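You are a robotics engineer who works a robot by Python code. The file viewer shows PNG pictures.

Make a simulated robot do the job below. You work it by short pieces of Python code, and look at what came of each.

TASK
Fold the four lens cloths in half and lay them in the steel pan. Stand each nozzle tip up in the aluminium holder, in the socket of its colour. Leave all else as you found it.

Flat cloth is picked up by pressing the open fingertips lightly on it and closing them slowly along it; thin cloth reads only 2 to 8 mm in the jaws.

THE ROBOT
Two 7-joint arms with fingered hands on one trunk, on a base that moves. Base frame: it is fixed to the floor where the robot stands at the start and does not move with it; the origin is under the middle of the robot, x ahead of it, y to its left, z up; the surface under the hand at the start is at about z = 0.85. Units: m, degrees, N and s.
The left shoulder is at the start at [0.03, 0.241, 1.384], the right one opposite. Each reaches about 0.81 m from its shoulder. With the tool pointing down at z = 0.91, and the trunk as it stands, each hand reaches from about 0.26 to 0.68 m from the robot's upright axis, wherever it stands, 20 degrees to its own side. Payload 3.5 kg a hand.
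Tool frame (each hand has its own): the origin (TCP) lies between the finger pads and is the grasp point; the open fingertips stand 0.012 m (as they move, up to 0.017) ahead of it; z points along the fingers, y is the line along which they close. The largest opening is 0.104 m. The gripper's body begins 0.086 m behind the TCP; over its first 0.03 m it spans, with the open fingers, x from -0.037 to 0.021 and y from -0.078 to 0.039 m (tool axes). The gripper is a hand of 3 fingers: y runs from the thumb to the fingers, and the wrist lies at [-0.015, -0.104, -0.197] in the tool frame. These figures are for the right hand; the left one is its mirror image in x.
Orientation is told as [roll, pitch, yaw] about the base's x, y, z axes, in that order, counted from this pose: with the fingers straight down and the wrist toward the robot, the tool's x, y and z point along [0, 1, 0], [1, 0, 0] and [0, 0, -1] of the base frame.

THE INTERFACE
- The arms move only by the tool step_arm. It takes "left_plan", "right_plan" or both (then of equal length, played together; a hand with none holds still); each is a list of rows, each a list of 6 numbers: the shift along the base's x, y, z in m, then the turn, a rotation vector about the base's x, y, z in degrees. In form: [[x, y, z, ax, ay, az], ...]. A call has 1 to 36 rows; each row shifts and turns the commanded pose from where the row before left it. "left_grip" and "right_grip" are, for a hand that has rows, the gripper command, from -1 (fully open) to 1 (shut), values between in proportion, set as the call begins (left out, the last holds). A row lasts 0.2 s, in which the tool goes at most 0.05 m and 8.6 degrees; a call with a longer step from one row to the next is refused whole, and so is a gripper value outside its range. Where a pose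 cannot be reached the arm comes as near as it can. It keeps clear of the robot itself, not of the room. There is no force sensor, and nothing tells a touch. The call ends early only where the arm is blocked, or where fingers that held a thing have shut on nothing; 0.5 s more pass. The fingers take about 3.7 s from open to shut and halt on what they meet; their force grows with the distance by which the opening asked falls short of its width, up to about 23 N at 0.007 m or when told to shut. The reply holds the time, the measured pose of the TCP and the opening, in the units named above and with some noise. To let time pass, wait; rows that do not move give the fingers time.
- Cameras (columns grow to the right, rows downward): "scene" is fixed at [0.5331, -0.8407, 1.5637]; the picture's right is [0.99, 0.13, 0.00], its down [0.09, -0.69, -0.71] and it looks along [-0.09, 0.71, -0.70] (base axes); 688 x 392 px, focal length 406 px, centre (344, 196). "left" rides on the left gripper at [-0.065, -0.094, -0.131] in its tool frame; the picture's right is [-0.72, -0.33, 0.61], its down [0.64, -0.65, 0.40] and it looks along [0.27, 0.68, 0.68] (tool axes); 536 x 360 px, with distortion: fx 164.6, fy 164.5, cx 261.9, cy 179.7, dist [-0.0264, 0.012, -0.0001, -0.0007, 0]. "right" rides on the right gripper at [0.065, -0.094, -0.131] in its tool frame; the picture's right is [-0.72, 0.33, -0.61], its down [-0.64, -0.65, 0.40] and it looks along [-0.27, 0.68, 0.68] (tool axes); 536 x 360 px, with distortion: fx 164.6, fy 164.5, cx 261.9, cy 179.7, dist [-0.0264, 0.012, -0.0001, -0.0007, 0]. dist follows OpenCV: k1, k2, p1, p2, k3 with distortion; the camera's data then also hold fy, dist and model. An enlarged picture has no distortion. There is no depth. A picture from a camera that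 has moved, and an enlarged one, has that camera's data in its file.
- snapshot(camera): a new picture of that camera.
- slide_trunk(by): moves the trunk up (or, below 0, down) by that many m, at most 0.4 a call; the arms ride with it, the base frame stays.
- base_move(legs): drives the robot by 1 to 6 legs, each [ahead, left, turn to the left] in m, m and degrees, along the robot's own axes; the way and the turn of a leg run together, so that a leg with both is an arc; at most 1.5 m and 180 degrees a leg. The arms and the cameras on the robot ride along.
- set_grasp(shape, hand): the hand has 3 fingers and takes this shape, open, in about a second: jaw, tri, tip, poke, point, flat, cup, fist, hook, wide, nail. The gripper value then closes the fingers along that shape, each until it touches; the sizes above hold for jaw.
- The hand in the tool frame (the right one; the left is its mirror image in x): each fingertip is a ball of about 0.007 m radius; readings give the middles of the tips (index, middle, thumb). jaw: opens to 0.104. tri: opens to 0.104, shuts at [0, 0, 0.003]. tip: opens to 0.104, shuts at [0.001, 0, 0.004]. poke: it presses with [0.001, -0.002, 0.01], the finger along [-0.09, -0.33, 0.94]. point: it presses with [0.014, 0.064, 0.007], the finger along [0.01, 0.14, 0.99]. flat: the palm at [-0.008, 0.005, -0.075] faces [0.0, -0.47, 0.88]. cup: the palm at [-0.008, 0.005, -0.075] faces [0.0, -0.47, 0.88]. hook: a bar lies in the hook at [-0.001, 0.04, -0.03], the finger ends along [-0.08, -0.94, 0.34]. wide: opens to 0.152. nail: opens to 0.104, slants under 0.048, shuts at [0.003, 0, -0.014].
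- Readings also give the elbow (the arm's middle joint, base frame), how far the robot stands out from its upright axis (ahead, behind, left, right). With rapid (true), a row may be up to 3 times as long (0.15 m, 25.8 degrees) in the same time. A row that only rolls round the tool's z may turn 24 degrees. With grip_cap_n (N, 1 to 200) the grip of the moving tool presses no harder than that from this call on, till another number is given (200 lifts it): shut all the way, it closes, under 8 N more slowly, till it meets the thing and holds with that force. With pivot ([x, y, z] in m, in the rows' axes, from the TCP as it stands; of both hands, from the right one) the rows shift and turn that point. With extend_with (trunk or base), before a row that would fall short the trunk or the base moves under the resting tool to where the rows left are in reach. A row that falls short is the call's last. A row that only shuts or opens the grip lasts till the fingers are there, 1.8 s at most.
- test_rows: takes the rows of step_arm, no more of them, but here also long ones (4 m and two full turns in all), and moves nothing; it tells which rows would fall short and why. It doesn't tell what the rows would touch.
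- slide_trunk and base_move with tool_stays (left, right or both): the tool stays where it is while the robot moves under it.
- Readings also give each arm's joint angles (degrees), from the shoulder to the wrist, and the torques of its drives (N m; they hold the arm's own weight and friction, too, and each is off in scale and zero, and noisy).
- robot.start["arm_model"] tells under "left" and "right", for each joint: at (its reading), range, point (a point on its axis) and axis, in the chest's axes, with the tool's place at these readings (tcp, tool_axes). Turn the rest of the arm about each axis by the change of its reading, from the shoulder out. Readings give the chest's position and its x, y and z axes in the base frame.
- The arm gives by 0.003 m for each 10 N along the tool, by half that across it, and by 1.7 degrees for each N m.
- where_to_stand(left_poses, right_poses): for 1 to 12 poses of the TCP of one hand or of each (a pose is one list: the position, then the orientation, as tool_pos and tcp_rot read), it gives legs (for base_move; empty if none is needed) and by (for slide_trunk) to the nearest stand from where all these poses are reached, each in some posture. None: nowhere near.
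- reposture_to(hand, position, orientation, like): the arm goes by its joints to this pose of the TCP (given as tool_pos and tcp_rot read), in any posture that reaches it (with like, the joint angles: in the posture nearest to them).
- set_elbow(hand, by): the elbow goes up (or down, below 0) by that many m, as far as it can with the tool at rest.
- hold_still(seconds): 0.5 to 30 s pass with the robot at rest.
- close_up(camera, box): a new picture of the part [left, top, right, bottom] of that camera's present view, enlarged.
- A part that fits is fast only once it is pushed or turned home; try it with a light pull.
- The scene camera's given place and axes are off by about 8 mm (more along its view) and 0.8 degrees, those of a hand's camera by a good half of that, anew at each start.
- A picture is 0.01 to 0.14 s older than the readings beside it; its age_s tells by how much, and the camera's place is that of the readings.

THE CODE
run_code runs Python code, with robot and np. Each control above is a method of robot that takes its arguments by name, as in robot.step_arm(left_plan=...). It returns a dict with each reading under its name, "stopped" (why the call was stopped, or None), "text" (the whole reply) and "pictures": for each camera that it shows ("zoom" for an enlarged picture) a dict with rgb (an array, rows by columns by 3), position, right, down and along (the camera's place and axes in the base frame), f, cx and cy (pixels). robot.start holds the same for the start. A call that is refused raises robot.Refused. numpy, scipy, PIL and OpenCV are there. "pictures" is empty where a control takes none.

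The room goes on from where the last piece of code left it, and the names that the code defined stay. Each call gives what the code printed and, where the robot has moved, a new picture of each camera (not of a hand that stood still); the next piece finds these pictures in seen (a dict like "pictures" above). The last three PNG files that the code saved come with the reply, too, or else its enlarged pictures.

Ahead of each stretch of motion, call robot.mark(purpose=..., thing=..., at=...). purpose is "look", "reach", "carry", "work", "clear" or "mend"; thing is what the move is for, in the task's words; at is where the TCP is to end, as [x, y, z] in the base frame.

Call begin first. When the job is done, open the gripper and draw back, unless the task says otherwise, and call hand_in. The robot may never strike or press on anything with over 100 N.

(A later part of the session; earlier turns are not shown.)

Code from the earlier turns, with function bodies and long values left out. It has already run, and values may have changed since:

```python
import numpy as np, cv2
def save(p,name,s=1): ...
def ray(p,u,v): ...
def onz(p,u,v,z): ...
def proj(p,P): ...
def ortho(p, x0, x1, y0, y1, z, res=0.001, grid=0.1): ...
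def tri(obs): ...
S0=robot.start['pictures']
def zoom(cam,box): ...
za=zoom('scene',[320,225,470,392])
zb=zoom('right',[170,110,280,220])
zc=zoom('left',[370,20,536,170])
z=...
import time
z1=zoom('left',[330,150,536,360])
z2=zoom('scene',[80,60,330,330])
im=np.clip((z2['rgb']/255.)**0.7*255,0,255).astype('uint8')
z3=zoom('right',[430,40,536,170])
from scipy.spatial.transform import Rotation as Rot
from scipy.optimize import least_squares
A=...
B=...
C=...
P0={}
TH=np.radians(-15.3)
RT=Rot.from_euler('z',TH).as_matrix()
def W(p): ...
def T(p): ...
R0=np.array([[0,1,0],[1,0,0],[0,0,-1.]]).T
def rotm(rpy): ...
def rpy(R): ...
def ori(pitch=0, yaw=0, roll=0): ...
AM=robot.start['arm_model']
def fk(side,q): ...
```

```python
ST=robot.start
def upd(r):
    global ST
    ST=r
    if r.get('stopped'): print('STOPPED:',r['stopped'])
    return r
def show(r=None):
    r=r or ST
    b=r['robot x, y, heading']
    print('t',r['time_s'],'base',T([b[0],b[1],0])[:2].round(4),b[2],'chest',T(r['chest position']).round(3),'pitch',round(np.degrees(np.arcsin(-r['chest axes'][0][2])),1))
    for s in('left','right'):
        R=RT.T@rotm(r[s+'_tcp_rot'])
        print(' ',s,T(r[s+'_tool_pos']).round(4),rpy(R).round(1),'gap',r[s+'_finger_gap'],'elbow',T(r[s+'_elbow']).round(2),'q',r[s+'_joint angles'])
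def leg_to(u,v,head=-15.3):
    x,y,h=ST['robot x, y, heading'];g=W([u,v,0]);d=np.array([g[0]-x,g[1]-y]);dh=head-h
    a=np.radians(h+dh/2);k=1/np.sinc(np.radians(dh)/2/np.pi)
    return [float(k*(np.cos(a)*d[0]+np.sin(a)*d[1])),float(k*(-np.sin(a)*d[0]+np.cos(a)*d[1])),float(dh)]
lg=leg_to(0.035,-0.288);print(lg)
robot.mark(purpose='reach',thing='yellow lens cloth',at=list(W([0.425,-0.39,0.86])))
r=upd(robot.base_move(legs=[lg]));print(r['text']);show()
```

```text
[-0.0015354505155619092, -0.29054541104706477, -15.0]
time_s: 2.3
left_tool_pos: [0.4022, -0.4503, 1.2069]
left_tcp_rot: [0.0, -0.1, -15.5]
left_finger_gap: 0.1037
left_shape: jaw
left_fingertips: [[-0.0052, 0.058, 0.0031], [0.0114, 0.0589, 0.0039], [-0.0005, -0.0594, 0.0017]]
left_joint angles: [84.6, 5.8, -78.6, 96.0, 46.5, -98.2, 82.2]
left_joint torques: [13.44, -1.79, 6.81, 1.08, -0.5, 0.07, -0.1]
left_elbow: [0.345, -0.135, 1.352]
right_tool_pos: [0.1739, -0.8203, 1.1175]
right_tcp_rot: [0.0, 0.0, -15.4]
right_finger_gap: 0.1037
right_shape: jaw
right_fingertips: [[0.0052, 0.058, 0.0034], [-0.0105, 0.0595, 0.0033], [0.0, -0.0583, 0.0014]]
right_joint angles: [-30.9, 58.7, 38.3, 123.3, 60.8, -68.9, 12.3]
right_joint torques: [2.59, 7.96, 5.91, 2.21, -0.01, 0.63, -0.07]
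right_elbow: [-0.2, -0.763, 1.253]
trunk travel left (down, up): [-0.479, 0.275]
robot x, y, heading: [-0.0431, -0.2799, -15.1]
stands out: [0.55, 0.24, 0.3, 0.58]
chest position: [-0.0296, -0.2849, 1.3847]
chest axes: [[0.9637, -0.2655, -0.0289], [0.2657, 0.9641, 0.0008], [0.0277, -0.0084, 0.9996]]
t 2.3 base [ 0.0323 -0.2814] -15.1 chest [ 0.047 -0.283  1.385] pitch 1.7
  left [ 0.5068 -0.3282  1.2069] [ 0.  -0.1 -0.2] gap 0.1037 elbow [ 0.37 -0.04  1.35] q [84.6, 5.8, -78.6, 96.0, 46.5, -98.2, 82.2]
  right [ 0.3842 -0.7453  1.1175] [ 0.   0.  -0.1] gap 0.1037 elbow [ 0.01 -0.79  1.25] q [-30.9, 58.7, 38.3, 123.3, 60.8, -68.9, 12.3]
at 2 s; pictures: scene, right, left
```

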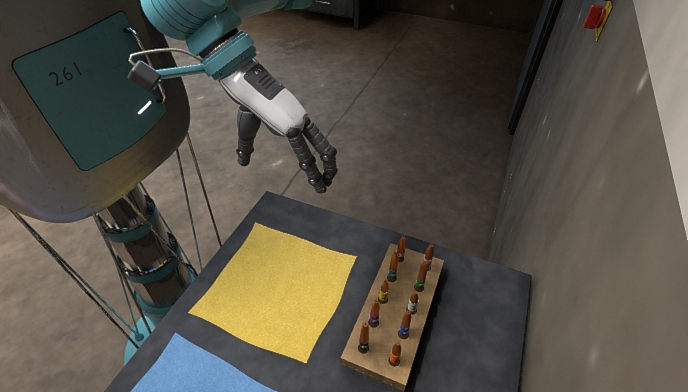

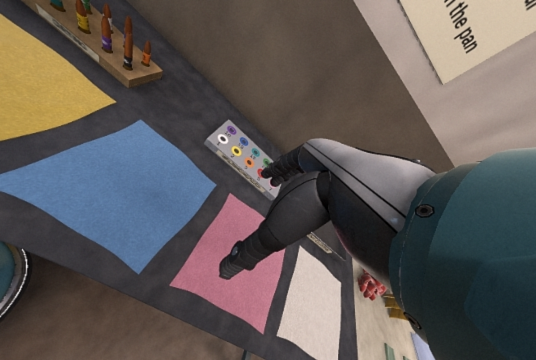

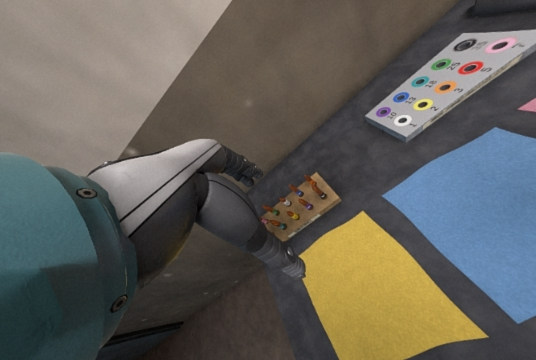

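```python
def mosaic(cam,box=None,s=3.5):
    Wd,Ht=(688,392) if cam=='scene' else (536,360)
    if box is None: box=[0,0,Wd,Ht]
    box=[max(0,box[0]),max(0,box[1]),min(Wd,box[2]),min(Ht,box[3])]
    tw,th=Wd/s,Ht/s
    nx=max(1,int(np.ceil((box[2]-box[0]-6)/(tw-6))));ny=max(1,int(np.ceil((box[3]-box[1]-6)/(th-6))))
    xs=np.linspace(box[0],max(box[0],box[2]-tw),nx);ys=np.linspace(box[1],max(box[1],box[3]-th),ny)
    tiles=[zoom(cam,[min(x,Wd-tw),min(y,Ht-th),min(x+tw,Wd),min(y+th,Ht)]) for x in xs for y in ys]
    F=float(np.median([t['f'] for t in tiles]))
    x0=min(-t['cx']/t['f'] for t in tiles);x1=max((t['rgb'].shape[1]-t['cx'])/t['f'] for t in tiles)
    y0=min(-t['cy']/t['f'] for t in tiles);y1=max((t['rgb'].shape[0]-t['cy'])/t['f'] for t in tiles)
    cx,cy=-x0*F,-y0*F;w,h=int((x1-x0)*F),int((y1-y0)*F)
    acc=np.zeros((h,w,3),np.float32);wt=np.zeros((h,w),np.float32)
    for t in tiles:
        k=F/t['f'];M=np.array([[k,0,cx-k*t['cx']],[0,k,cy-k*t['cy']]])
        hh,ww=t['rgb'].shape[:2]
        m=np.minimum.outer(np.minimum(np.arange(hh),np.arange(hh)[::-1]),np.minimum(np.arange(ww),np.arange(ww)[::-1])).astype(np.float32)
        m=cv2.warpAffine(np.clip(m-1,0,20),M,(w,h))
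        acc+=cv2.warpAffine(t['rgb'].astype(np.float32),M,(w,h),flags=cv2.INTER_CUBIC)*m[...,None];wt+=m
    out={k:np.mean([t[k] for t in tiles],0) for k in('position','right','down','along')}
    out.update(rgb=np.clip(acc/np.maximum(wt,1e-6)[...,None],0,255).astype('uint8'),f=F,cx=cx,cy=cy,cam=cam,st=ST)
    return out
def orthoT(p,u0,u1,v0,v1,z,res=0.001,grid=0.1,gamma=1):
    us=np.arange(u1,u0,-res); vs=np.arange(v1,v0,-res)
    U,V=np.meshgrid(us,vs,indexing='ij')
    uv=proj(p,np.stack([U,V,np.full_like(U,z)],-1)@RT.T).astype(np.float32)
    im=cv2.remap(np.ascontiguousarray(p['rgb']),uv[...,0],uv[...,1],cv2.INTER_CUBIC)
    if gamma!=1: im=(255*(im/255.)**gamma).astype('uint8')
    if grid:
        ov=im.copy()
        for x in np.arange(np.ceil(u0/grid)*grid,u1,grid):
            r=int(round((u1-x)/res)); cv2.line(ov,(0,r),(im.shape[1],r),(255,255,255),1)
        for y in np.arange(np.ceil(v0/grid)*grid,v1,grid):
            c=int(round((v1-y)/res)); cv2.line(ov,(c,0),(c,im.shape[0]),(255,255,255),1)
        im=cv2.addWeighted(ov,.25,im,.75,0)
        for x in np.arange(np.ceil(u0/grid)*grid,u1,grid): cv2.putText(im,'%.2f'%x,(2,int((u1-x)/res)-2),0,0.45,(0,255,0),1)
        for y in np.arange(np.ceil(v0/grid)*grid,v1,grid): cv2.putText(im,'%.2f'%y,(int((v1-y)/res)+2,12),0,0.45,(0,255,0),1)
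    return im
t0=time.time()
mR1=mosaic('right');mL1=mosaic('left');mS1=mosaic('scene',[100,170,560,392],3);print(time.time()-t0,mR1['rgb'].shape)
save(orthoT(mR1,0.1,1.0,-1.7,0,0.85,0.001),'a.png');save(orthoT(mL1,0.1,1.0,-1.4,0,0.85,0.001),'b.png');save(mR1,'c.png',0.7)
```

```text
13.26734209060669 (1247, 1836, 3)
at 2 s; pictures: a.png, b.png, c.png
```

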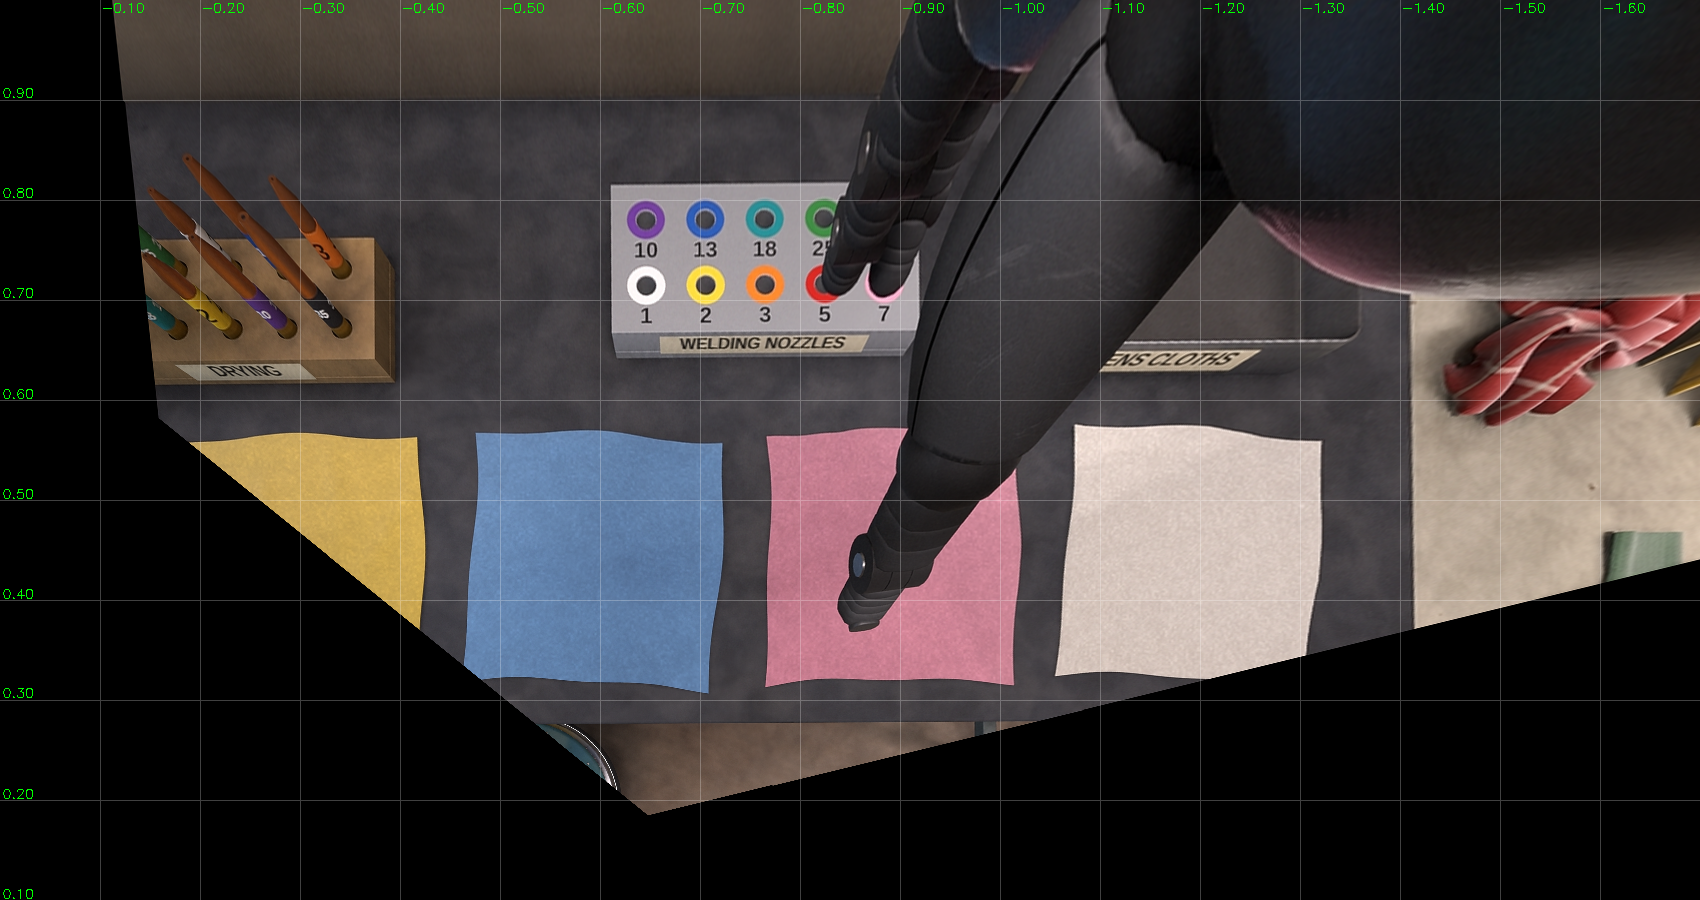

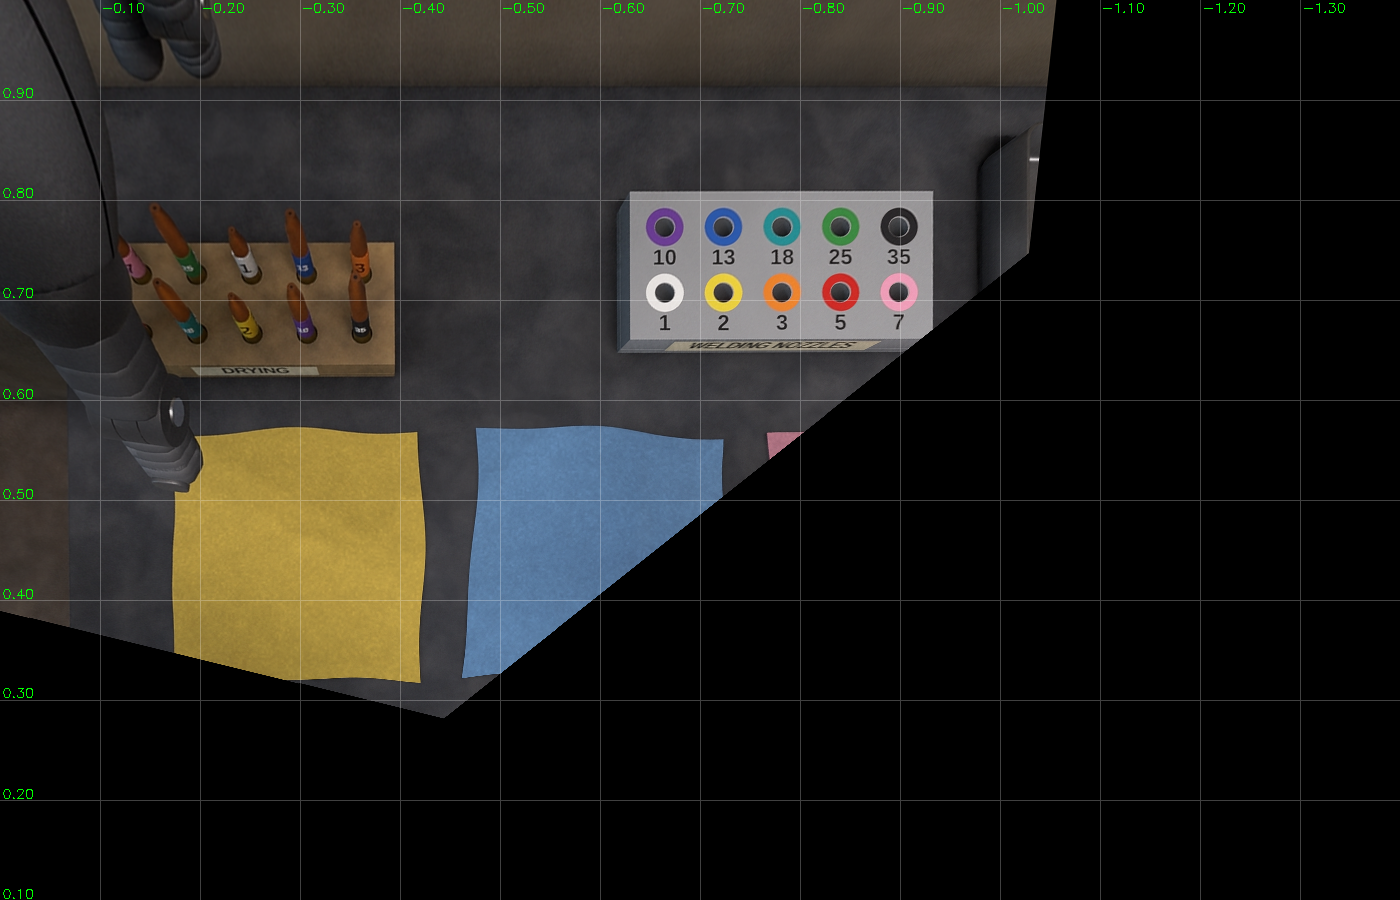

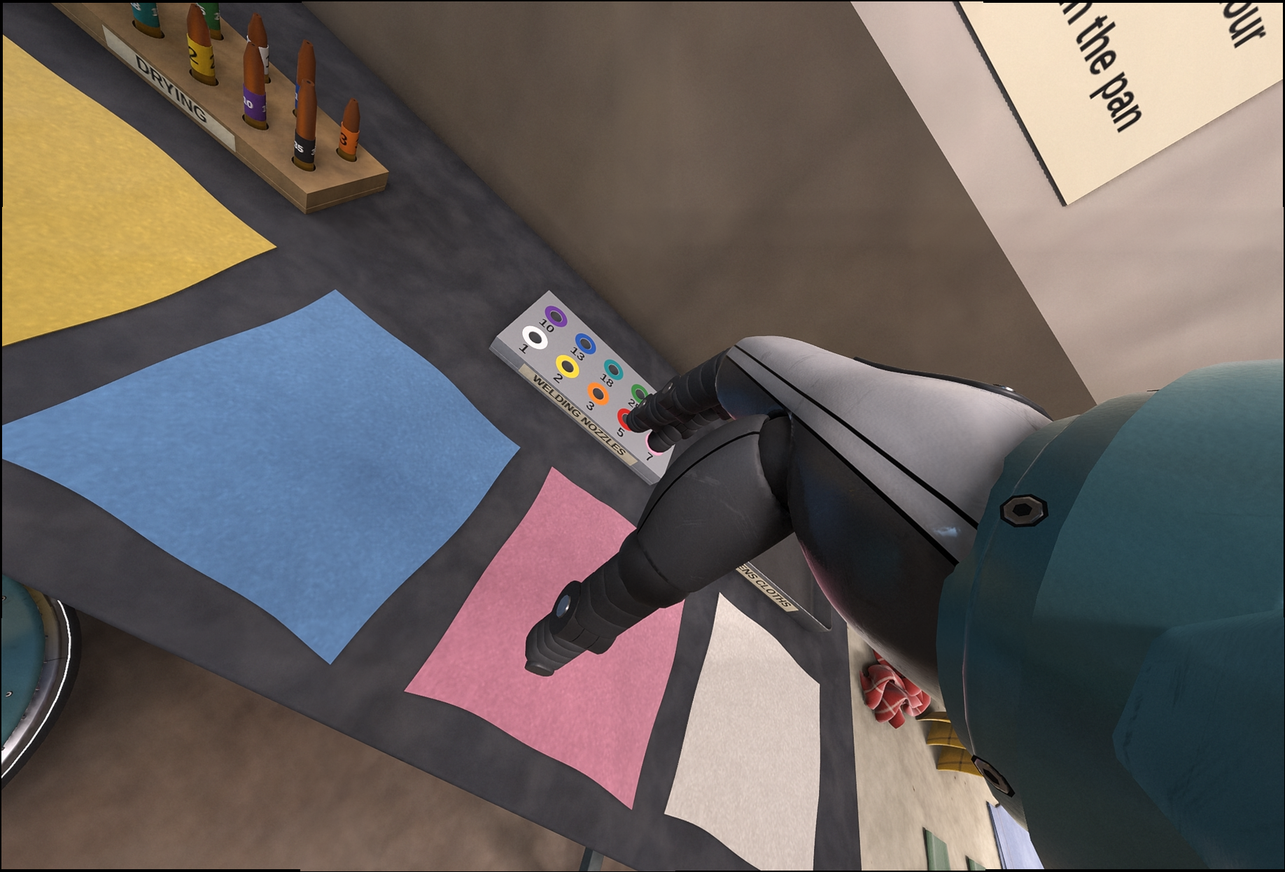

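```python
from scipy import ndimage as ndi
def patch(p,c,half,res):
    n=int(round(half/res));g=np.arange(-n,n+1)*res
    U,V=np.meshgrid(c[0]-g,c[1]-g,indexing='ij')
    uv=proj(p,np.stack([U,V,np.full_like(U,c[2])],-1)@RT.T).astype(np.float32)
    return cv2.remap(np.ascontiguousarray(p['rgb']),uv[...,0],uv[...,1],cv2.INTER_CUBIC),n
def corner(p,c,win=0.007):
    res=0.00025;c=np.array(c,float)
    im,n=patch(p,c,0.025,res);g=cv2.GaussianBlur(im.astype(np.float32).max(2),(0,0),1.5)
    q=cv2.cornerSubPix(g,np.array([[[n,n]]],np.float32),(int(win/res),)*2,(3,3),(3,60,0.01)).ravel()
    c2=c+[-(q[1]-n)*res,-(q[0]-n)*res,0]
    return proj(p,W(c2)),c2
def sample(p,Pt):
    uv=proj(p,Pt@RT.T);return np.stack([ndi.map_coordinates(p['rgb'][...,k],[uv[...,1],uv[...,0]],order=1,output=float,cval=np.nan) for k in range(3)],-1)
def ring(p,c,r0,dr=0.004,it=3,angs=None):
    c=np.array(c,float);an=np.radians(np.arange(0,360,5)) if angs is None else np.radians(angs)
    for i in range(it):
        rs=np.arange(r0-dr,r0+dr,0.0001)
        Pt=np.stack([c[0]+np.outer(np.cos(an),rs),c[1]+np.outer(np.sin(an),rs),np.full((len(an),len(rs)),c[2])],-1)
        s=sample(p,Pt);g=np.linalg.norm(ndi.gaussian_filter1d(s,4,axis=1,order=1),axis=2);g=np.nan_to_num(g)
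        k=g.argmax(1);r=rs[k];ok=(k>0)&(k<len(rs)-1)
        X=c[0]+r*np.cos(an);Y=c[1]+r*np.sin(an)
        f=least_squares(lambda a:(np.hypot(X-a[0],Y-a[1])-a[2])[ok]*1000,[c[0],c[1],r0],loss='cauchy',f_scale=0.3,x_scale=0.001)
        c[:2]=f.x[:2];r0=f.x[2];dr=min(dr,0.002)
    return proj(p,W(c)),c,r0,float(np.mean(np.abs(f.fun)<0.4)*ok.mean())
OBS=[]  # (name, picture, uv, sigma px)
def tag(p,cam,st,stand): p['cam']=cam;p['st']=st;p['stand']=stand;return p
R0p=tag(S0['right'],'right',robot.start,0);L0p=tag(S0['left'],'left',robot.start,0)
tag(za,'scene',None,0);tag(zb,'right',robot.start,0);tag(zc,'left',robot.start,0);tag(z,'right',robot.start,0) if isinstance(z,dict) else print('z lost')
mR1['stand']=mL1['stand']=1;mS1['stand']=0
for p,D in((za,A),(zb,B),(zc,C)):
    for k in D:
        if k not in('cFL','tBL'): OBS.append(('top_'+k,p,np.array(D[k])/2-.25,0.7))
CC={'yFL':(0.556,-0.17),'yFR':(0.563,-0.417),'yNR':(0.313,-0.42),'yNL':(0.305,-0.17),'bFL':(0.568,-0.476),'bFR':(0.558,-0.722),'bNR':(0.308,-0.708),'bNL':(0.319,-0.462),'pFL':(0.565,-0.766),'pNL':(0.313,-0.765)}
use={'R1':(mR1,['yFR','bFL','bFR','bNR','pFL','pNL'],(0,0)),'L1':(mL1,['yFR','yNR','bFL','bFR','bNL','pFL'],(0.004,0)),'R0':(R0p,['yFL','yFR','yNR','yNL','bFR','pFL'],(0,0)),'S':(mS1,['yFL','yFR','yNR','yNL','bNL'],(-0.008,0.008)),'L0':(L0p,['yFL'],(0,0))}
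tiles=[]
for n,(p,ks,o) in use.items():
    for k in ks:
        uv,c=corner(p,[CC[k][0]+o[0],CC[k][1]+o[1],0.85],0.009);uv,c=corner(p,c)
        print(n,k,c.round(4));OBS.append((k,p,uv,0.7 if p['f']>300 else 0.4))
        im,m=patch(p,c,0.02,0.00025);im=im.copy();cv2.circle(im,(m,m),2,(255,0,0),-1);cv2.putText(im,n+k,(2,12),0,0.45,(0,255,0),1);tiles.append(im)
def sheet(tiles,nc=8):
    tiles=list(tiles)
    while len(tiles)%nc: tiles.append(np.zeros_like(tiles[0]))
    return np.vstack([np.hstack(tiles[i:i+nc]) for i in range(0,len(tiles),nc)])
save(sheet(tiles),'a.png')
SOCK=['white','yellow','orange','red','pink','purple','blue','teal','green','black']
for n,p,ks in(('R1',mR1,['white','yellow','orange','purple','blue','teal']),('L1',mL1,SOCK),('R0',z,SOCK)):
    for k in ks:
        i=SOCK.index(k);c=[0.688+0.061*(i//5),-0.649-0.055*(i%5),0.88]
        uv,c,r,q=ring(p,c,0.0175,0.005);print(n,k,c.round(4),round(r,4),round(q,2))
        if q>0.6: OBS.append(('s_'+k,p,uv,0.4))
```

```text
R1 yFR [ 0.5634 -0.4167  0.85  ]
R1 bFL [ 0.5676 -0.4751  0.85  ]
R1 bFR [ 0.5575 -0.722   0.85  ]
R1 bNR [ 0.3069 -0.708   0.85  ]
R1 pFL [ 0.5642 -0.7659  0.85  ]
R1 pNL [ 0.3133 -0.7648  0.85  ]
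L1 yFR [ 0.5685 -0.4168  0.85  ]
L1 yNR [ 0.3176 -0.4201  0.85  ]
L1 bFL [ 0.5725 -0.4753  0.85  ]
L1 bFR [ 0.5612 -0.723   0.85  ]
L1 bNL [ 0.3222 -0.4613  0.85  ]
L1 pFL [ 0.5678 -0.7664  0.85  ]
R0 yFL [ 0.5573 -0.164   0.85  ]
R0 yFR [ 0.5642 -0.4122  0.85  ]
R0 yNR [ 0.313  -0.4155  0.85  ]
R0 yNL [ 0.3073 -0.1677  0.85  ]
R0 bFR [ 0.5574 -0.7191  0.85  ]
R0 pFL [ 0.5638 -0.763   0.85  ]
S yFL [ 0.551  -0.1602  0.85  ]
S yFR [ 0.5552 -0.4138  0.85  ]
S yNR [ 0.2985 -0.4141  0.85  ]
S yNL [ 0.2939 -0.1595  0.85  ]
S bNL [ 0.303  -0.4563  0.85  ]
L0 yFL [ 0.5627 -0.1651  0.85  ]
R1 white [ 0.6832 -0.6484  0.88  ] 0.0178 0.99
R1 yellow [ 0.6837 -0.7033  0.88  ] 0.0177 0.97
R1 orange [ 0.6841 -0.7583  0.88  ] 0.0175 1.0
R1 purple [ 0.7438 -0.6481  0.88  ] 0.0175 0.96
R1 blue [ 0.7444 -0.703   0.88  ] 0.0175 1.0
R1 teal [ 0.7448 -0.7579  0.88  ] 0.0175 0.97
L1 white [ 0.6897 -0.6478  0.88  ] 0.0178 1.0
L1 yellow [ 0.6898 -0.7028  0.88  ] 0.0178 1.0
L1 orange [ 0.69   -0.7579  0.88  ] 0.0176 1.0
L1 red [ 0.6902 -0.8128  0.88  ] 0.0175 1.0
L1 pink [ 0.6903 -0.8676  0.88  ] 0.0175 0.99
L1 purple [ 0.7513 -0.6477  0.88  ] 0.0177 1.0
L1 blue [ 0.7514 -0.7027  0.88  ] 0.0177 1.0
L1 teal [ 0.7516 -0.7578  0.88  ] 0.0176 1.0
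L1 green [ 0.7517 -0.8128  0.88  ] 0.0177 1.0
L1 black [ 0.7517 -0.8676  0.88  ] 0.0175 1.0
numpy/_core/fromnumeric.py:3860: RuntimeWarning: Mean of empty slice.
  return _methods._mean(a, axis=axis, dtype=dtype,
numpy/_core/_methods.py:144: RuntimeWarning: invalid value encountered in scalar divide
  ret = ret.dtype.type(ret / rcount)
R0 white [ 0.688 -0.649  0.88 ] 0.0175 nan
R0 yellow [ 0.688 -0.704  0.88 ] 0.0175 nan
R0 orange [ 0.688 -0.759  0.88 ] 0.0175 nan
R0 red [ 0.688 -0.814  0.88 ] 0.0175 nan
R0 pink [ 0.688 -0.869  0.88 ] 0.0175 nan
R0 purple [ 0.749 -0.649  0.88 ] 0.0175 nan
R0 blue [ 0.749 -0.704  0.88 ] 0.0175 nan
R0 teal [ 0.749 -0.759  0.88 ] 0.0175 nan
R0 green [ 0.749 -0.814  0.88 ] 0.0175 nan
R0 black [ 0.749 -0.869  0.88 ] 0.0175 nan
at 2 s; pictures: a.png
```

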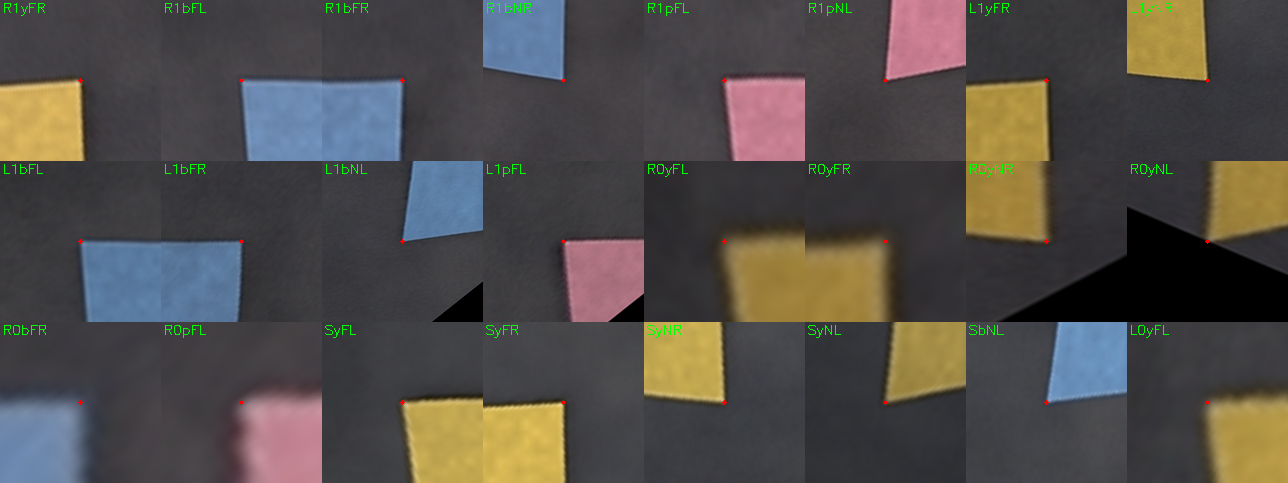

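```python
tag(zc,'left',robot.start,0)
OBS=[o for o in OBS if not(o[0]=='yNL' and o[1] is R0p)]
for k in SOCK:
    i=SOCK.index(k);c=[0.685+0.061*(i//5),-0.645-0.055*(i%5),0.88]
    uv,c,r,q=ring(R0p,c,0.0175,0.005);print(k,c.round(4),round(r,4),round(q,2))
    if q>0.6: OBS.append(('s_'+k,R0p,uv,0.2))
CAL={c:np.zeros(6) for c in('left','right','scene')};STAND={0:np.zeros(3)}
def corr(p,cal=None,stand=None):
    cal=CAL if cal is None else cal;stand=STAND if stand is None else stand
    e=cal[p['cam']];M=np.array([p['right'],p['down'],p['along']]).T
    U_,_,Vt=np.linalg.svd(M);M=U_@Vt
    pos=np.array(p['position'])+M@e[:3];M=M@Rot.from_rotvec(e[3:]).as_matrix()
    s=stand.get(p.get('stand'))
    if s is not None and np.any(s):
        Rz=Rot.from_euler('z',s[2]).as_matrix();b=np.array(list(p['st']['robot x, y, heading'][:2])+[0])
        pos=Rz@(pos-b)+b+[s[0],s[1],0];M=Rz@M
    q=dict(p);q.update(position=pos,right=M[:,0],down=M[:,1],along=M[:,2]);return q
def BA(OBS,planes,sig_stand=(0.004,0.004,0.004),verbose=True):
    names=sorted({o[0] for o in OBS if sum(1 for x in OBS if x[0]==o[0])>1})
    ob=[o for o in OBS if o[0] in names];stands=sorted({o[1]['stand'] for o in ob}-{0})
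    X0=np.array([tri([(o[1],*o[2]) for o in ob if o[0]==n])[0] for n in names])
    pics={id(o[1]):o[1] for o in ob};cams=['left','right','scene']
    grp={i:[j for j,o in enumerate(ob) if id(o[1])==i] for i in pics}
    idx=np.array([names.index(o[0]) for o in ob]);UV=np.array([o[2] for o in ob]);SG=np.array([o[3] for o in ob])
    def un(x):
        cal={c:x[6*i:6*i+6] for i,c in enumerate(cams)};st={0:np.zeros(3)}
        for i,s in enumerate(stands): st[s]=x[18+3*i:21+3*i]
        return cal,st,x[18+3*len(stands):].reshape(-1,3)
    def f(x):
        cal,st,X=un(x);e=np.zeros((len(ob),2))
        for i,js in grp.items(): e[js]=(proj(corr(pics[i],cal,st),X[idx[js]])-UV[js])/SG[js,None]
        r=[e.ravel()]
        for c in cams:
            k=1 if c=='scene' else .55;r+=[cal[c][:3]/(0.006*k),cal[c][3:]/(np.radians(0.55)*k)]
        for s in stands: r.append(st[s]/np.array(sig_stand))
        for pl in planes:
            zz=np.array([X[i,2] for i,n in enumerate(names) if pl(n)]);r.append((zz-zz.mean())/0.0002)
        return np.concatenate(r)
    x0=np.concatenate([np.zeros(18+3*len(stands)),X0.ravel()])
    s=least_squares(f,x0,x_scale=0.001,loss='soft_l1',f_scale=2)
    cal,st,X=un(s.x);cov=np.linalg.pinv(s.jac.T@s.jac);sd=un(np.sqrt(np.diag(cov)))
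    if verbose:
        e=s.fun[:2*len(ob)].reshape(-1,2);print('rms',np.sqrt((e**2).mean()),[(ob[j][0],ob[j][1]['cam'],e[j].round(1)) for j in np.argsort(-np.abs(e).max(1))[:4]])
        for c in cams: print(c,(cal[c][:3]*1000).round(1),np.degrees(cal[c][3:]).round(2),'+-',(sd[0][c][:3]*1000).round(1),np.degrees(sd[0][c][3:]).round(2))
        for k in stands: print('stand',k,(st[k][:2]*1000).round(1),np.degrees(st[k][2]).round(2))
        for i,n in enumerate(names): print(n,T(X[i]).round(4),(sd[2][i]*1000).round(1))
    return cal,st,{n:T(X[i]) for i,n in enumerate(names)}
planes=[lambda n:n in CC,lambda n:n.startswith('s_'),lambda n:n.startswith('top_r') and n!='top_red']
CAL,STAND,PT=BA(OBS,planes)
```

```text
white [ 0.6843 -0.6409  0.88  ] 0.0178 0.47
yellow [ 0.6865 -0.702   0.88  ] 0.0134 0.44
orange [ 0.6886 -0.7553  0.88  ] 0.0168 0.33
red [ 0.6858 -0.8061  0.88  ] 0.0166 0.43
pink [ 0.6852 -0.8623  0.88  ] 0.0172 0.46
purple [ 0.7452 -0.6404  0.88  ] 0.0173 0.36
blue [ 0.746  -0.6956  0.88  ] 0.017 0.42
teal [ 0.7487 -0.7548  0.88  ] 0.015 0.44
green [ 0.7476 -0.8078  0.88  ] 0.0168 0.42
black [ 0.7479 -0.8631  0.88  ] 0.0171 0.39
rms 0.2855418759356433 [('yFL', 'left', array([-0.1,  1.2])), ('top_red', 'right', array([0.3, 0.8])), ('top_purple', 'right', array([-0.8, -0.3])), ('top_rBR', 'right', array([-0.4, -0.7]))]
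left [-2.3  1.3 -0.3] [-0.03  0.33 -0.04] +- [2.7 2.5 2.4] [0.18 0.2  0.17]
right [ 2.7  3.1 -0.3] [0.07 0.08 0.25] +- [2.5 2.6 2.3] [0.17 0.16 0.14]
scene [5.3 2.  6.6] [-0.55  0.02 -0.5 ] +- [3.5 3.6 4.8] [0.21 0.2  0.17]
stand 1 [-1.1  1.2] -0.04
bFL [ 0.57   -0.4755  0.847 ] [3.  3.3 4.3]
bFR [ 0.5582 -0.7256  0.847 ] [3.3 4.6 4.3]
bNL [ 0.3175 -0.4607  0.847 ] [2.9 3.  4.3]
pFL [ 0.5649 -0.7697  0.847 ] [3.4 4.9 4.3]
s_blue [ 0.7526 -0.7074  0.8737] [3.7 5.  4.2]
s_orange [ 0.6904 -0.7637  0.8736] [3.6 5.2 4.2]
s_purple [ 0.7523 -0.6513  0.8737] [3.7 4.7 4.2]
s_teal [ 0.7527 -0.7635  0.8737] [3.8 5.3 4.2]
s_white [ 0.69   -0.6514  0.8737] [3.4 4.5 4.2]
s_yellow [ 0.6902 -0.7075  0.8737] [3.5 4.8 4.2]
top_black [ 0.6514 -0.363   0.9598] [3.1 3.  3.6]
top_blue [ 0.7075 -0.3108  0.9506] [3.4 2.9 3.7]
top_green [ 0.7074 -0.2071  0.9566] [3.5 2.7 3.6]
top_orange [ 0.7075 -0.3627  0.9382] [3.4 3.1 3.8]
top_pink [ 0.7068 -0.1552  0.9444] [3.6 2.7 3.7]
top_purple [ 0.6514 -0.3111  0.9475] [3.2 2.8 3.6]
top_rBL [ 0.7365 -0.124   0.8735] [3.9 2.8 4.1]
top_rBR [ 0.7376 -0.393   0.8735] [3.6 3.3 4.1]
top_rFL [ 0.6218 -0.1243  0.8735] [3.3 2.7 4.1]
top_rFR [ 0.6223 -0.3938  0.8735] [3.1 3.1 4.1]
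top_red [ 0.6508 -0.1554  0.9415] [3.3 2.6 3.7]
top_teal [ 0.651  -0.2071  0.9538] [3.2 2.6 3.6]
top_white [ 0.7072 -0.2591  0.9321] [3.5 2.8 3.8]
top_yellow [ 0.6514 -0.2592  0.9353] [3.2 2.7 3.7]
yFL [ 0.5608 -0.1663  0.847 ] [3.1 2.6 4.3]
yFR [ 0.566  -0.4164  0.847 ] [2.9 3.1 4.2]
yNR [ 0.313  -0.4191  0.847 ] [2.9 2.8 4.3]
at 2 s; pictures: none, as the robot has not moved
```

```python
def pose(s,r=None):
    r=r or ST
    return np.array(r[s+'_tool_pos']),rotm(r[s+'_tcp_rot'])
CMD={}
def cur(s): return CMD.get(s) or pose(s)
def path_rows(start,wps,vmax=0.04,amax=7.5,n=None,smooth=True):
    # wps: list of (pos base, R); returns rows along a rounded polyline
    Ps=[start[0]]+[w[0] for w in wps];Rs=[start[1]]+[w[1] for w in wps]
    L=[max(np.linalg.norm(Ps[i+1]-Ps[i])/vmax,np.degrees(Rot.from_matrix(Rs[i+1]@Rs[i].T).magnitude())/amax,1e-6) for i in range(len(wps))]
    s=np.concatenate([[0],np.cumsum(L)]);n=n or max(1,int(np.ceil(s[-1]*(1.15 if smooth else 1))))
    t=np.linspace(0,1,n+1)
    if smooth and n>3: t=t-0.15*np.sin(2*np.pi*t)/(2*np.pi)
    from scipy.spatial.transform import Slerp
    t=np.clip(t*s[-1],0,s[-1]);P=np.stack([np.interp(t,s,np.array(Ps)[:,k]) for k in range(3)],1);R=Slerp(s,Rot.from_matrix(Rs))(t)
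    return [list(map(float,P[i+1]-P[i]))+list(map(float,np.degrees((R[i+1]*R[i].inv()).as_rotvec()))) for i in range(n)]
def plan(left=None,right=None,n=None,**k):
    w={s:[(W(p),R) for p,R in v] for s,v in(('left',left),('right',right)) if v is not None}
    n=n or max(len(path_rows(cur(s),w[s],**k)) for s in w)
    return {s+'_plan':path_rows(cur(s),w[s],n=n,**k) for s in w},{s:w[s][-1] for s in w}
def test(left=None,right=None,**k):
    pl,_=plan(left,right,**k);r=robot.test_rows(**pl);print(len(list(pl.values())[0]),'rows:',r['text']);return r
def go(left=None,right=None,lg=None,rg=None,extra={},quiet=False,**k):
    pl,end=plan(left,right,**k)
    if lg is not None: pl['left_grip']=float(lg)
    if rg is not None: pl['right_grip']=float(rg)
    r=upd(robot.step_arm(**pl,**extra))
    for s in end:
        CMD[s]=end[s]
        if r.get('stopped') or np.linalg.norm(pose(s)[0]-end[s][0])>0.012: print('off target',s,r['text'][:400]);CMD.pop(s)
    if not quiet: show()
    return r
def G(gap): return 1-2*gap/0.104
robot.mark(purpose='reach',thing='yellow lens cloth',at=list(W([0.438,-0.399,0.86])))
r=upd(robot.slide_trunk(by=-0.17));CMD.clear();show();print(r['trunk travel left (down, up)'],r['stands out'])
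test(left=[([0.438,-0.197,0.92],ori())],right=[([0.438,-0.399,0.92],ori())]);
```

```text
t 4.9 base [ 0.0322 -0.2818] -15.1 chest [ 0.079 -0.282  1.215] pitch 6.9
  left [ 0.5062 -0.3281  1.0383] [-0.1 -0.2 -0.2] gap 0.1037 elbow [ 0.38 -0.07  1.1 ] q [71.7, -0.6, -60.9, 103.0, 26.4, -115.2, 69.9]
  right [ 0.3841 -0.745   0.9488] [-0.1 -0.1 -0.1] gap 0.1037 elbow [ 0.02 -0.76  1.04] q [-24.4, 48.3, 44.4, 128.2, 60.2, -77.3, 5.6]
[-0.309, 0.445] [0.55, 0.24, 0.3, 0.55]
11 rows: right hand would fall short: row 6 (row 6: joint 4 at its end (1 is at the shoulder); short by 0.025 m and 0.0 degrees; another posture of the arm reaches the last pose; with extend_with the robot looks for a place from which the rows are in reach)
left fingertips at the last pose, as now bent (base frame): [[0.425, -0.326, 0.916], [0.431, -0.31, 0.915], [0.314, -0.289, 0.917]]
right fingertips at the last pose, as now bent (base frame): [[0.375, -0.51, 0.916], [0.372, -0.526, 0.915], [0.261, -0.485, 0.917]]
at 5 s; pictures: scene, right, left
```

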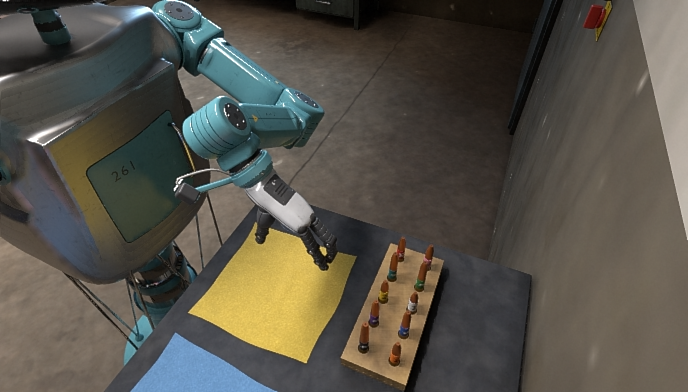

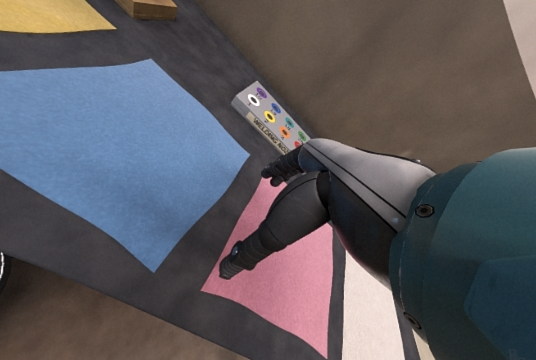

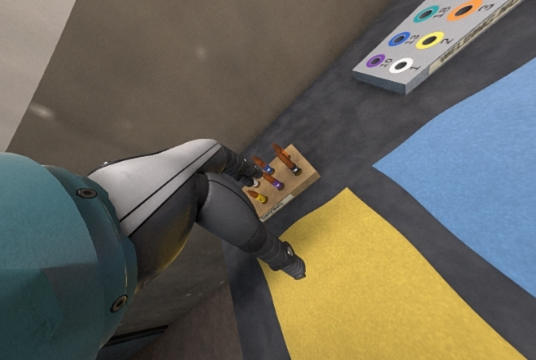

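```python
mR2=mosaic('right',[0,0,400,360]);mL2=mosaic('left',[200,0,536,360]);mS2=mosaic('scene',[150,130,480,392],3);mR2['stand']=mL2['stand']=1;mS2['stand']=0
for uu in(0.45,0.48):
    test(left=[([0.438,-0.197,0.92],ori()),([0.438,-0.197,0.86],ori())],right=[([uu,-0.58,0.94],ori()),([0.438,-0.399,0.92],ori()),([0.438,-0.399,0.86],ori())]);
def chestT(r=None):
    r=r or ST; return np.array(r['chest position']),np.array(r['chest axes']).T
def ik(side,p,R,q0,chest=None,w=0.0005):
    c,Rc=chest or chestT();pc=Rc.T@(p-c);Rg=Rc.T@R;rg=np.array(AM[side]['range'])
    def f(q):
        a,b,_=fk(side,q);return np.concatenate([(a-pc)*100,Rot.from_matrix(b@Rg.T).as_rotvec()*30,(q-q0)*w])
    s=least_squares(f,np.clip(q0,rg[:,0]+.1,rg[:,1]-.1),bounds=(rg[:,0],rg[:,1]))
    pts=fk(side,s.x)[2]@Rc.T+c
    return s.x,np.linalg.norm(s.fun[:3])/100,np.degrees(np.linalg.norm(s.fun[3:6])/30),pts
for s in('left','right'):
    c,Rc=chestT();a,b,_=fk(s,ST[s+'_joint angles']);print(s,(Rc@a+c-pose(s)[0]).round(4))
for s,v in(('left',-0.197),('right',-0.399)):
    q=np.array(ST[s+'_joint angles'])
    for u,zz,pi in[(0.438,0.86,0),(0.438,1.02,0),(0.6,1.03,10),(0.8,0.97,10),(0.8,0.97,20),(0.68,0.87,5)]:
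        q,e,ea,pts=ik(s,W([u,v,zz]),ori(pi),q);print(s,u,zz,pi,q.round(0),round(e,4),round(ea,1),T(pts[3]).round(2))
```

```text
13 rows: every row is in reach
left fingertips at the last pose, as now bent (base frame): [[0.426, -0.326, 0.855], [0.431, -0.31, 0.854], [0.314, -0.289, 0.857]]
right fingertips at the last pose, as now bent (base frame): [[0.375, -0.509, 0.856], [0.372, -0.526, 0.855], [0.261, -0.484, 0.857]]
13 rows: every row is in reach
left fingertips at the last pose, as now bent (base frame): [[0.426, -0.326, 0.855], [0.431, -0.31, 0.854], [0.314, -0.289, 0.857]]
right fingertips at the last pose, as now bent (base frame): [[0.375, -0.509, 0.856], [0.371, -0.526, 0.855], [0.26, -0.484, 0.857]]
left [-0.0001 -0.0001 -0.0003]
right [ 0.0003 -0.      0.0002]
left 0.438 0.86 0 [ 48.  31. -74. 126.  12. -97.  77.] 0.0 0.0 [0.28 0.09 1.01]
left 0.438 1.02 0 [  74.   28.  -67.  136.   43. -115.   85.] 0.0 0.0 [0.36 0.08 1.11]
left 0.6 1.03 10 [ 79.  27. -69. 107.  33. -91.  69.] 0.0 0.0 [0.37 0.07 1.14]
left 0.8 0.97 10 [ 88.  -9. -65.  11.  42. -43.  29.] 0.0013 0.1 [ 0.39 -0.11  1.18]
left 0.8 0.97 20 [ 79.   5. -68.  43.  22. -47.  52.] 0.0 0.0 [ 0.39 -0.04  1.13]
left 0.68 0.87 5 [ 67.  16. -71.  71.  25. -64.  59.] 0.0 0.0 [0.36 0.02 1.07]
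right 0.438 0.86 0 [  7.   3. -26. 129. -13. -94.  22.] 0.0 0.0 [ 0.12 -0.53  0.91]
right 0.438 1.02 0 [  20.  -23.  -19.  139.  -32. -115.   -7.] 0.0178 3.1 [ 0.19 -0.4   0.95]
right 0.6 1.03 10 [ 41. -21.  -5. 110. -22. -97.  -2.] 0.0 0.0 [ 0.28 -0.41  1.  ]
right 0.8 0.97 10 [ 78. -12.   3.  25. -15. -50.  12.] 0.0 0.0 [ 0.39 -0.46  1.14]
right 0.8 0.97 20 [ 64. -13.   0.  47. -17. -48.  11.] 0.0 0.0 [ 0.36 -0.46  1.08]
right 0.68 0.87 5 [ 42. -15.  -1.  74. -16. -68.   5.] 0.0 0.0 [ 0.29 -0.45  0.99]
at 5 s; pictures: scene, 087_zoom.png, 088_zoom.png, 089_zoom.png
```

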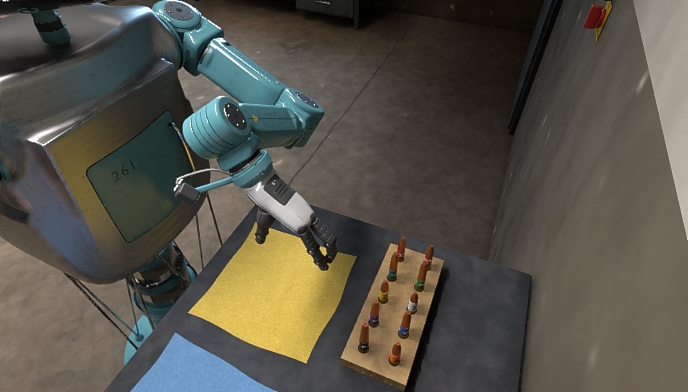

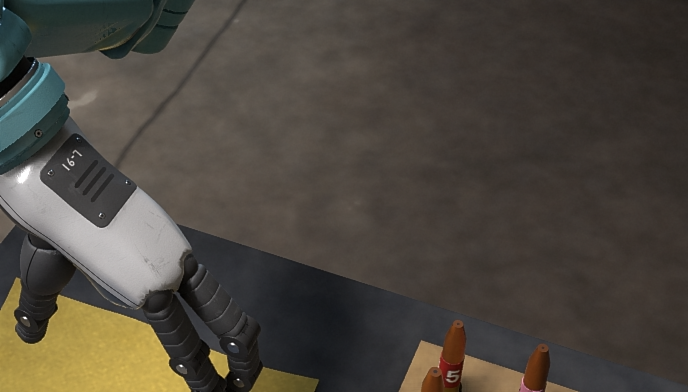

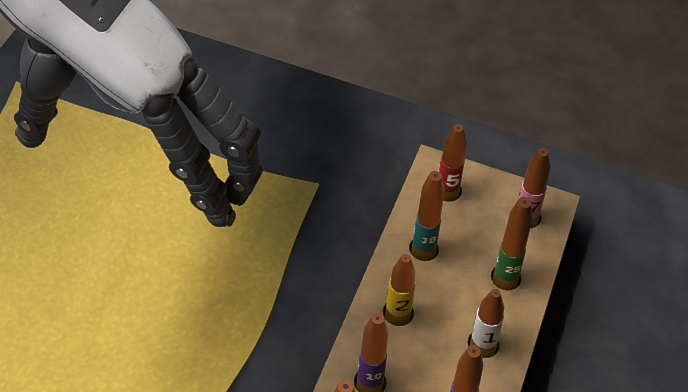

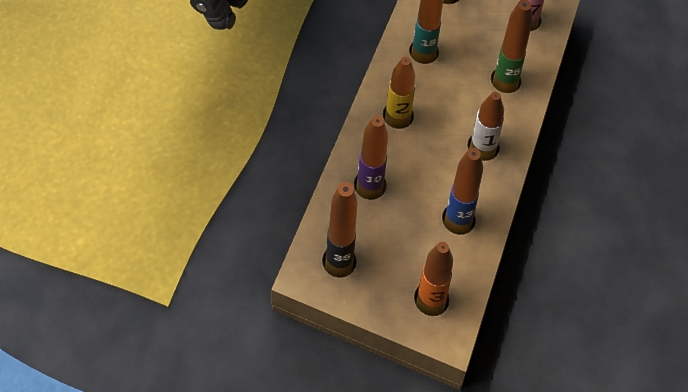

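```python
def addc(p,ks,tiles=None):
    for k in ks:
        c0=PT.get(k); c0=c0 if c0 is not None else np.array([*CC[k],0.848])
        q=corr(p);uv,c=corner(q,c0,0.007);uv,c=corner(q,c);print(k,c.round(4),((c-c0)*1000).round(1));OBS.append((k,p,uv,0.7))
def adds(p,ks):
    for k in ks:
        i=SOCK.index(k);c0=PT.get('s_'+k,PT['s_white']+[0.0615*(i//5),-0.0555*(i%5),0])
        uv,c,r,q=ring(corr(p),c0,0.0178,0.004);print(k,c.round(4),((c-c0)*1000).round(1),round(r,4),round(q,2))
        if q>0.6: OBS.append(('s_'+k,p,uv,0.4))
addc(mR2,['yFR','bFL','bFR','bNR','pFL','pNL']);addc(mL2,['yFR','bFL']);adds(mR2,['white','yellow','purple','blue']);adds(mL2,['white','yellow','orange','purple','blue'])
CAL,STAND,PT=BA(OBS,planes)
robot.mark(purpose='reach',thing='yellow lens cloth',at=list(W([0.438,-0.399,0.86])))
go(left=[([0.45,-0.215,0.95],ori()),([0.438,-0.197,0.885],ori())],right=[([0.455,-0.58,0.94],ori()),([0.44,-0.43,0.915],ori()),([0.438,-0.399,0.885],ori())],lg=G(0.042),rg=G(0.042),vmax=0.035)
print(ST['left_fingertips'],ST['right_fingertips'])
```

```text
yFR [ 0.566  -0.4166  0.847 ] [ 0.  -0.1  0. ]
bFL [ 0.57   -0.4757  0.847 ] [-0.  -0.2  0. ]
bFR [ 0.5589 -0.7257  0.847 ] [ 0.7 -0.1  0. ]
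bNR [ 0.3051 -0.7104  0.848 ] [-2.9 -2.4  0. ]
pFL [ 0.5643 -0.772   0.847 ] [-0.6 -2.2  0. ]
pNL [ 0.3112 -0.7674  0.848 ] [-1.8 -2.4  0. ]
yFR [ 0.5655 -0.4165  0.847 ] [-0.4 -0.   0. ]
bFL [ 0.5697 -0.4755  0.847 ] [-0.3  0.   0. ]
white [ 0.6901 -0.6514  0.8737] [ 0.1 -0.   0. ] 0.0182 0.99
yellow [ 0.6904 -0.7077  0.8737] [ 0.2 -0.2  0. ] 0.0182 0.99
purple [ 0.7524 -0.6512  0.8737] [0.1 0.  0. ] 0.018 1.0
blue [ 0.7524 -0.7076  0.8737] [-0.2 -0.2  0. ] 0.0178 0.9
white [ 0.6899 -0.6516  0.8737] [-0.1 -0.2  0. ] 0.0181 1.0
yellow [ 0.69   -0.7076  0.8737] [-0.1 -0.1  0. ] 0.0181 1.0
orange [ 0.6901 -0.7636  0.8736] [-0.2  0.1  0. ] 0.018 1.0
purple [ 0.7524 -0.6515  0.8737] [ 0.1 -0.2  0. ] 0.0181 1.0
blue [ 0.7525 -0.7076  0.8737] [-0.  -0.2  0. ] 0.018 1.0
rms 0.39487207732570695 [('pFL', 'right', array([-1.9, -2.8])), ('yFL', 'left', array([-0.2,  1.3])), ('bFR', 'right', array([-0.2,  1.1])), ('pFL', 'left', array([ 0.7, -1. ]))]
left [-2.4  1.1 -0.1] [-0.05  0.39 -0.04] +- [2.5 2.4 2.3] [0.13 0.09 0.14]
right [ 2.5  3.4 -0.4] [0.07 0.12 0.22] +- [2.4 2.5 2.3] [0.13 0.09 0.13]
scene [5.1 1.7 6.5] [-0.59  0.02 -0.52] +- [3.4 3.4 2.7] [0.2  0.19 0.16]
stand 1 [-0.9  1.1] -0.04
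bFL [ 0.57   -0.4758  0.8467] [2.6 2.5 2.4]
bFR [ 0.5584 -0.726   0.8468] [3.  2.6 2.4]
bNL [ 0.3174 -0.4611  0.8467] [2.5 2.5 2.4]
bNR [ 0.3052 -0.7108  0.8467] [2.8 2.8 2.4]
pFL [ 0.5652 -0.7708  0.8466] [3.1 2.6 2.4]
pNL [ 0.3113 -0.7681  0.8467] [3.  2.8 2.4]
s_blue [ 0.7526 -0.7077  0.8737] [3.1 2.7 2.3]
s_orange [ 0.6904 -0.7639  0.8737] [3.2 2.6 2.3]
s_purple [ 0.7523 -0.6515  0.8737] [3.  2.7 2.3]
s_teal [ 0.7527 -0.7638  0.8737] [3.2 2.7 2.3]
s_white [ 0.69   -0.6516  0.8737] [2.9 2.6 2.3]
s_yellow [ 0.6902 -0.7078  0.8737] [3.  2.6 2.3]
top_black [ 0.6514 -0.3633  0.9598] [2.5 2.5 2.4]
top_blue [ 0.7074 -0.311   0.9506] [2.5 2.6 2.4]
top_green [ 0.7073 -0.2073  0.9565] [2.4 2.6 2.4]
top_orange [ 0.7075 -0.363   0.9383] [2.5 2.6 2.4]
top_pink [ 0.7067 -0.1555  0.9444] [2.4 2.6 2.4]
top_purple [ 0.6514 -0.3114  0.9475] [2.4 2.5 2.4]
top_rBL [ 0.7364 -0.1243  0.8734] [2.5 2.7 2.4]
top_rBR [ 0.7376 -0.3932  0.8734] [2.6 2.6 2.4]
top_rFL [ 0.6217 -0.1246  0.8734] [2.4 2.6 2.4]
top_rFR [ 0.6223 -0.3941  0.8734] [2.5 2.5 2.4]
top_red [ 0.6507 -0.1557  0.9415] [2.4 2.6 2.4]
top_teal [ 0.6509 -0.2074  0.9537] [2.4 2.6 2.4]
top_white [ 0.7072 -0.2594  0.9321] [2.4 2.6 2.4]
top_yellow [ 0.6513 -0.2595  0.9353] [2.4 2.5 2.4]
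yFL [ 0.5608 -0.1667  0.8468] [2.4 2.5 2.4]
yFR [ 0.5659 -0.4168  0.8467] [2.5 2.5 2.4]
yNR [ 0.3129 -0.4195  0.8467] [2.4 2.5 2.4]
t 8.0 base [ 0.0323 -0.2818] -15.1 chest [ 0.08  -0.282  1.215] pitch 6.9
  left [ 0.4384 -0.197   0.8833] [-0.  -0.1 -0.1] gap 0.0418 elbow [0.33 0.1  1.08] q [67.8, 33.0, -90.2, 128.9, 23.8, -95.3, 92.5]
  right [ 0.4385 -0.3988  0.8839] [-0.1  0.  -0.1] gap 0.0412 elbow [ 0.21 -0.63  0.95] q [26.0, 24.2, -45.5, 131.7, 3.1, -102.1, 50.8]
[[-0.0056, 0.0282, 0.0046], [0.0109, 0.0283, 0.0041], [0.0, -0.029, 0.003]] [[0.0063, 0.0281, 0.0039], [-0.0111, 0.0282, 0.0031], [0.0004, -0.0289, 0.0035]]
at 8 s; pictures: scene, right, left
```

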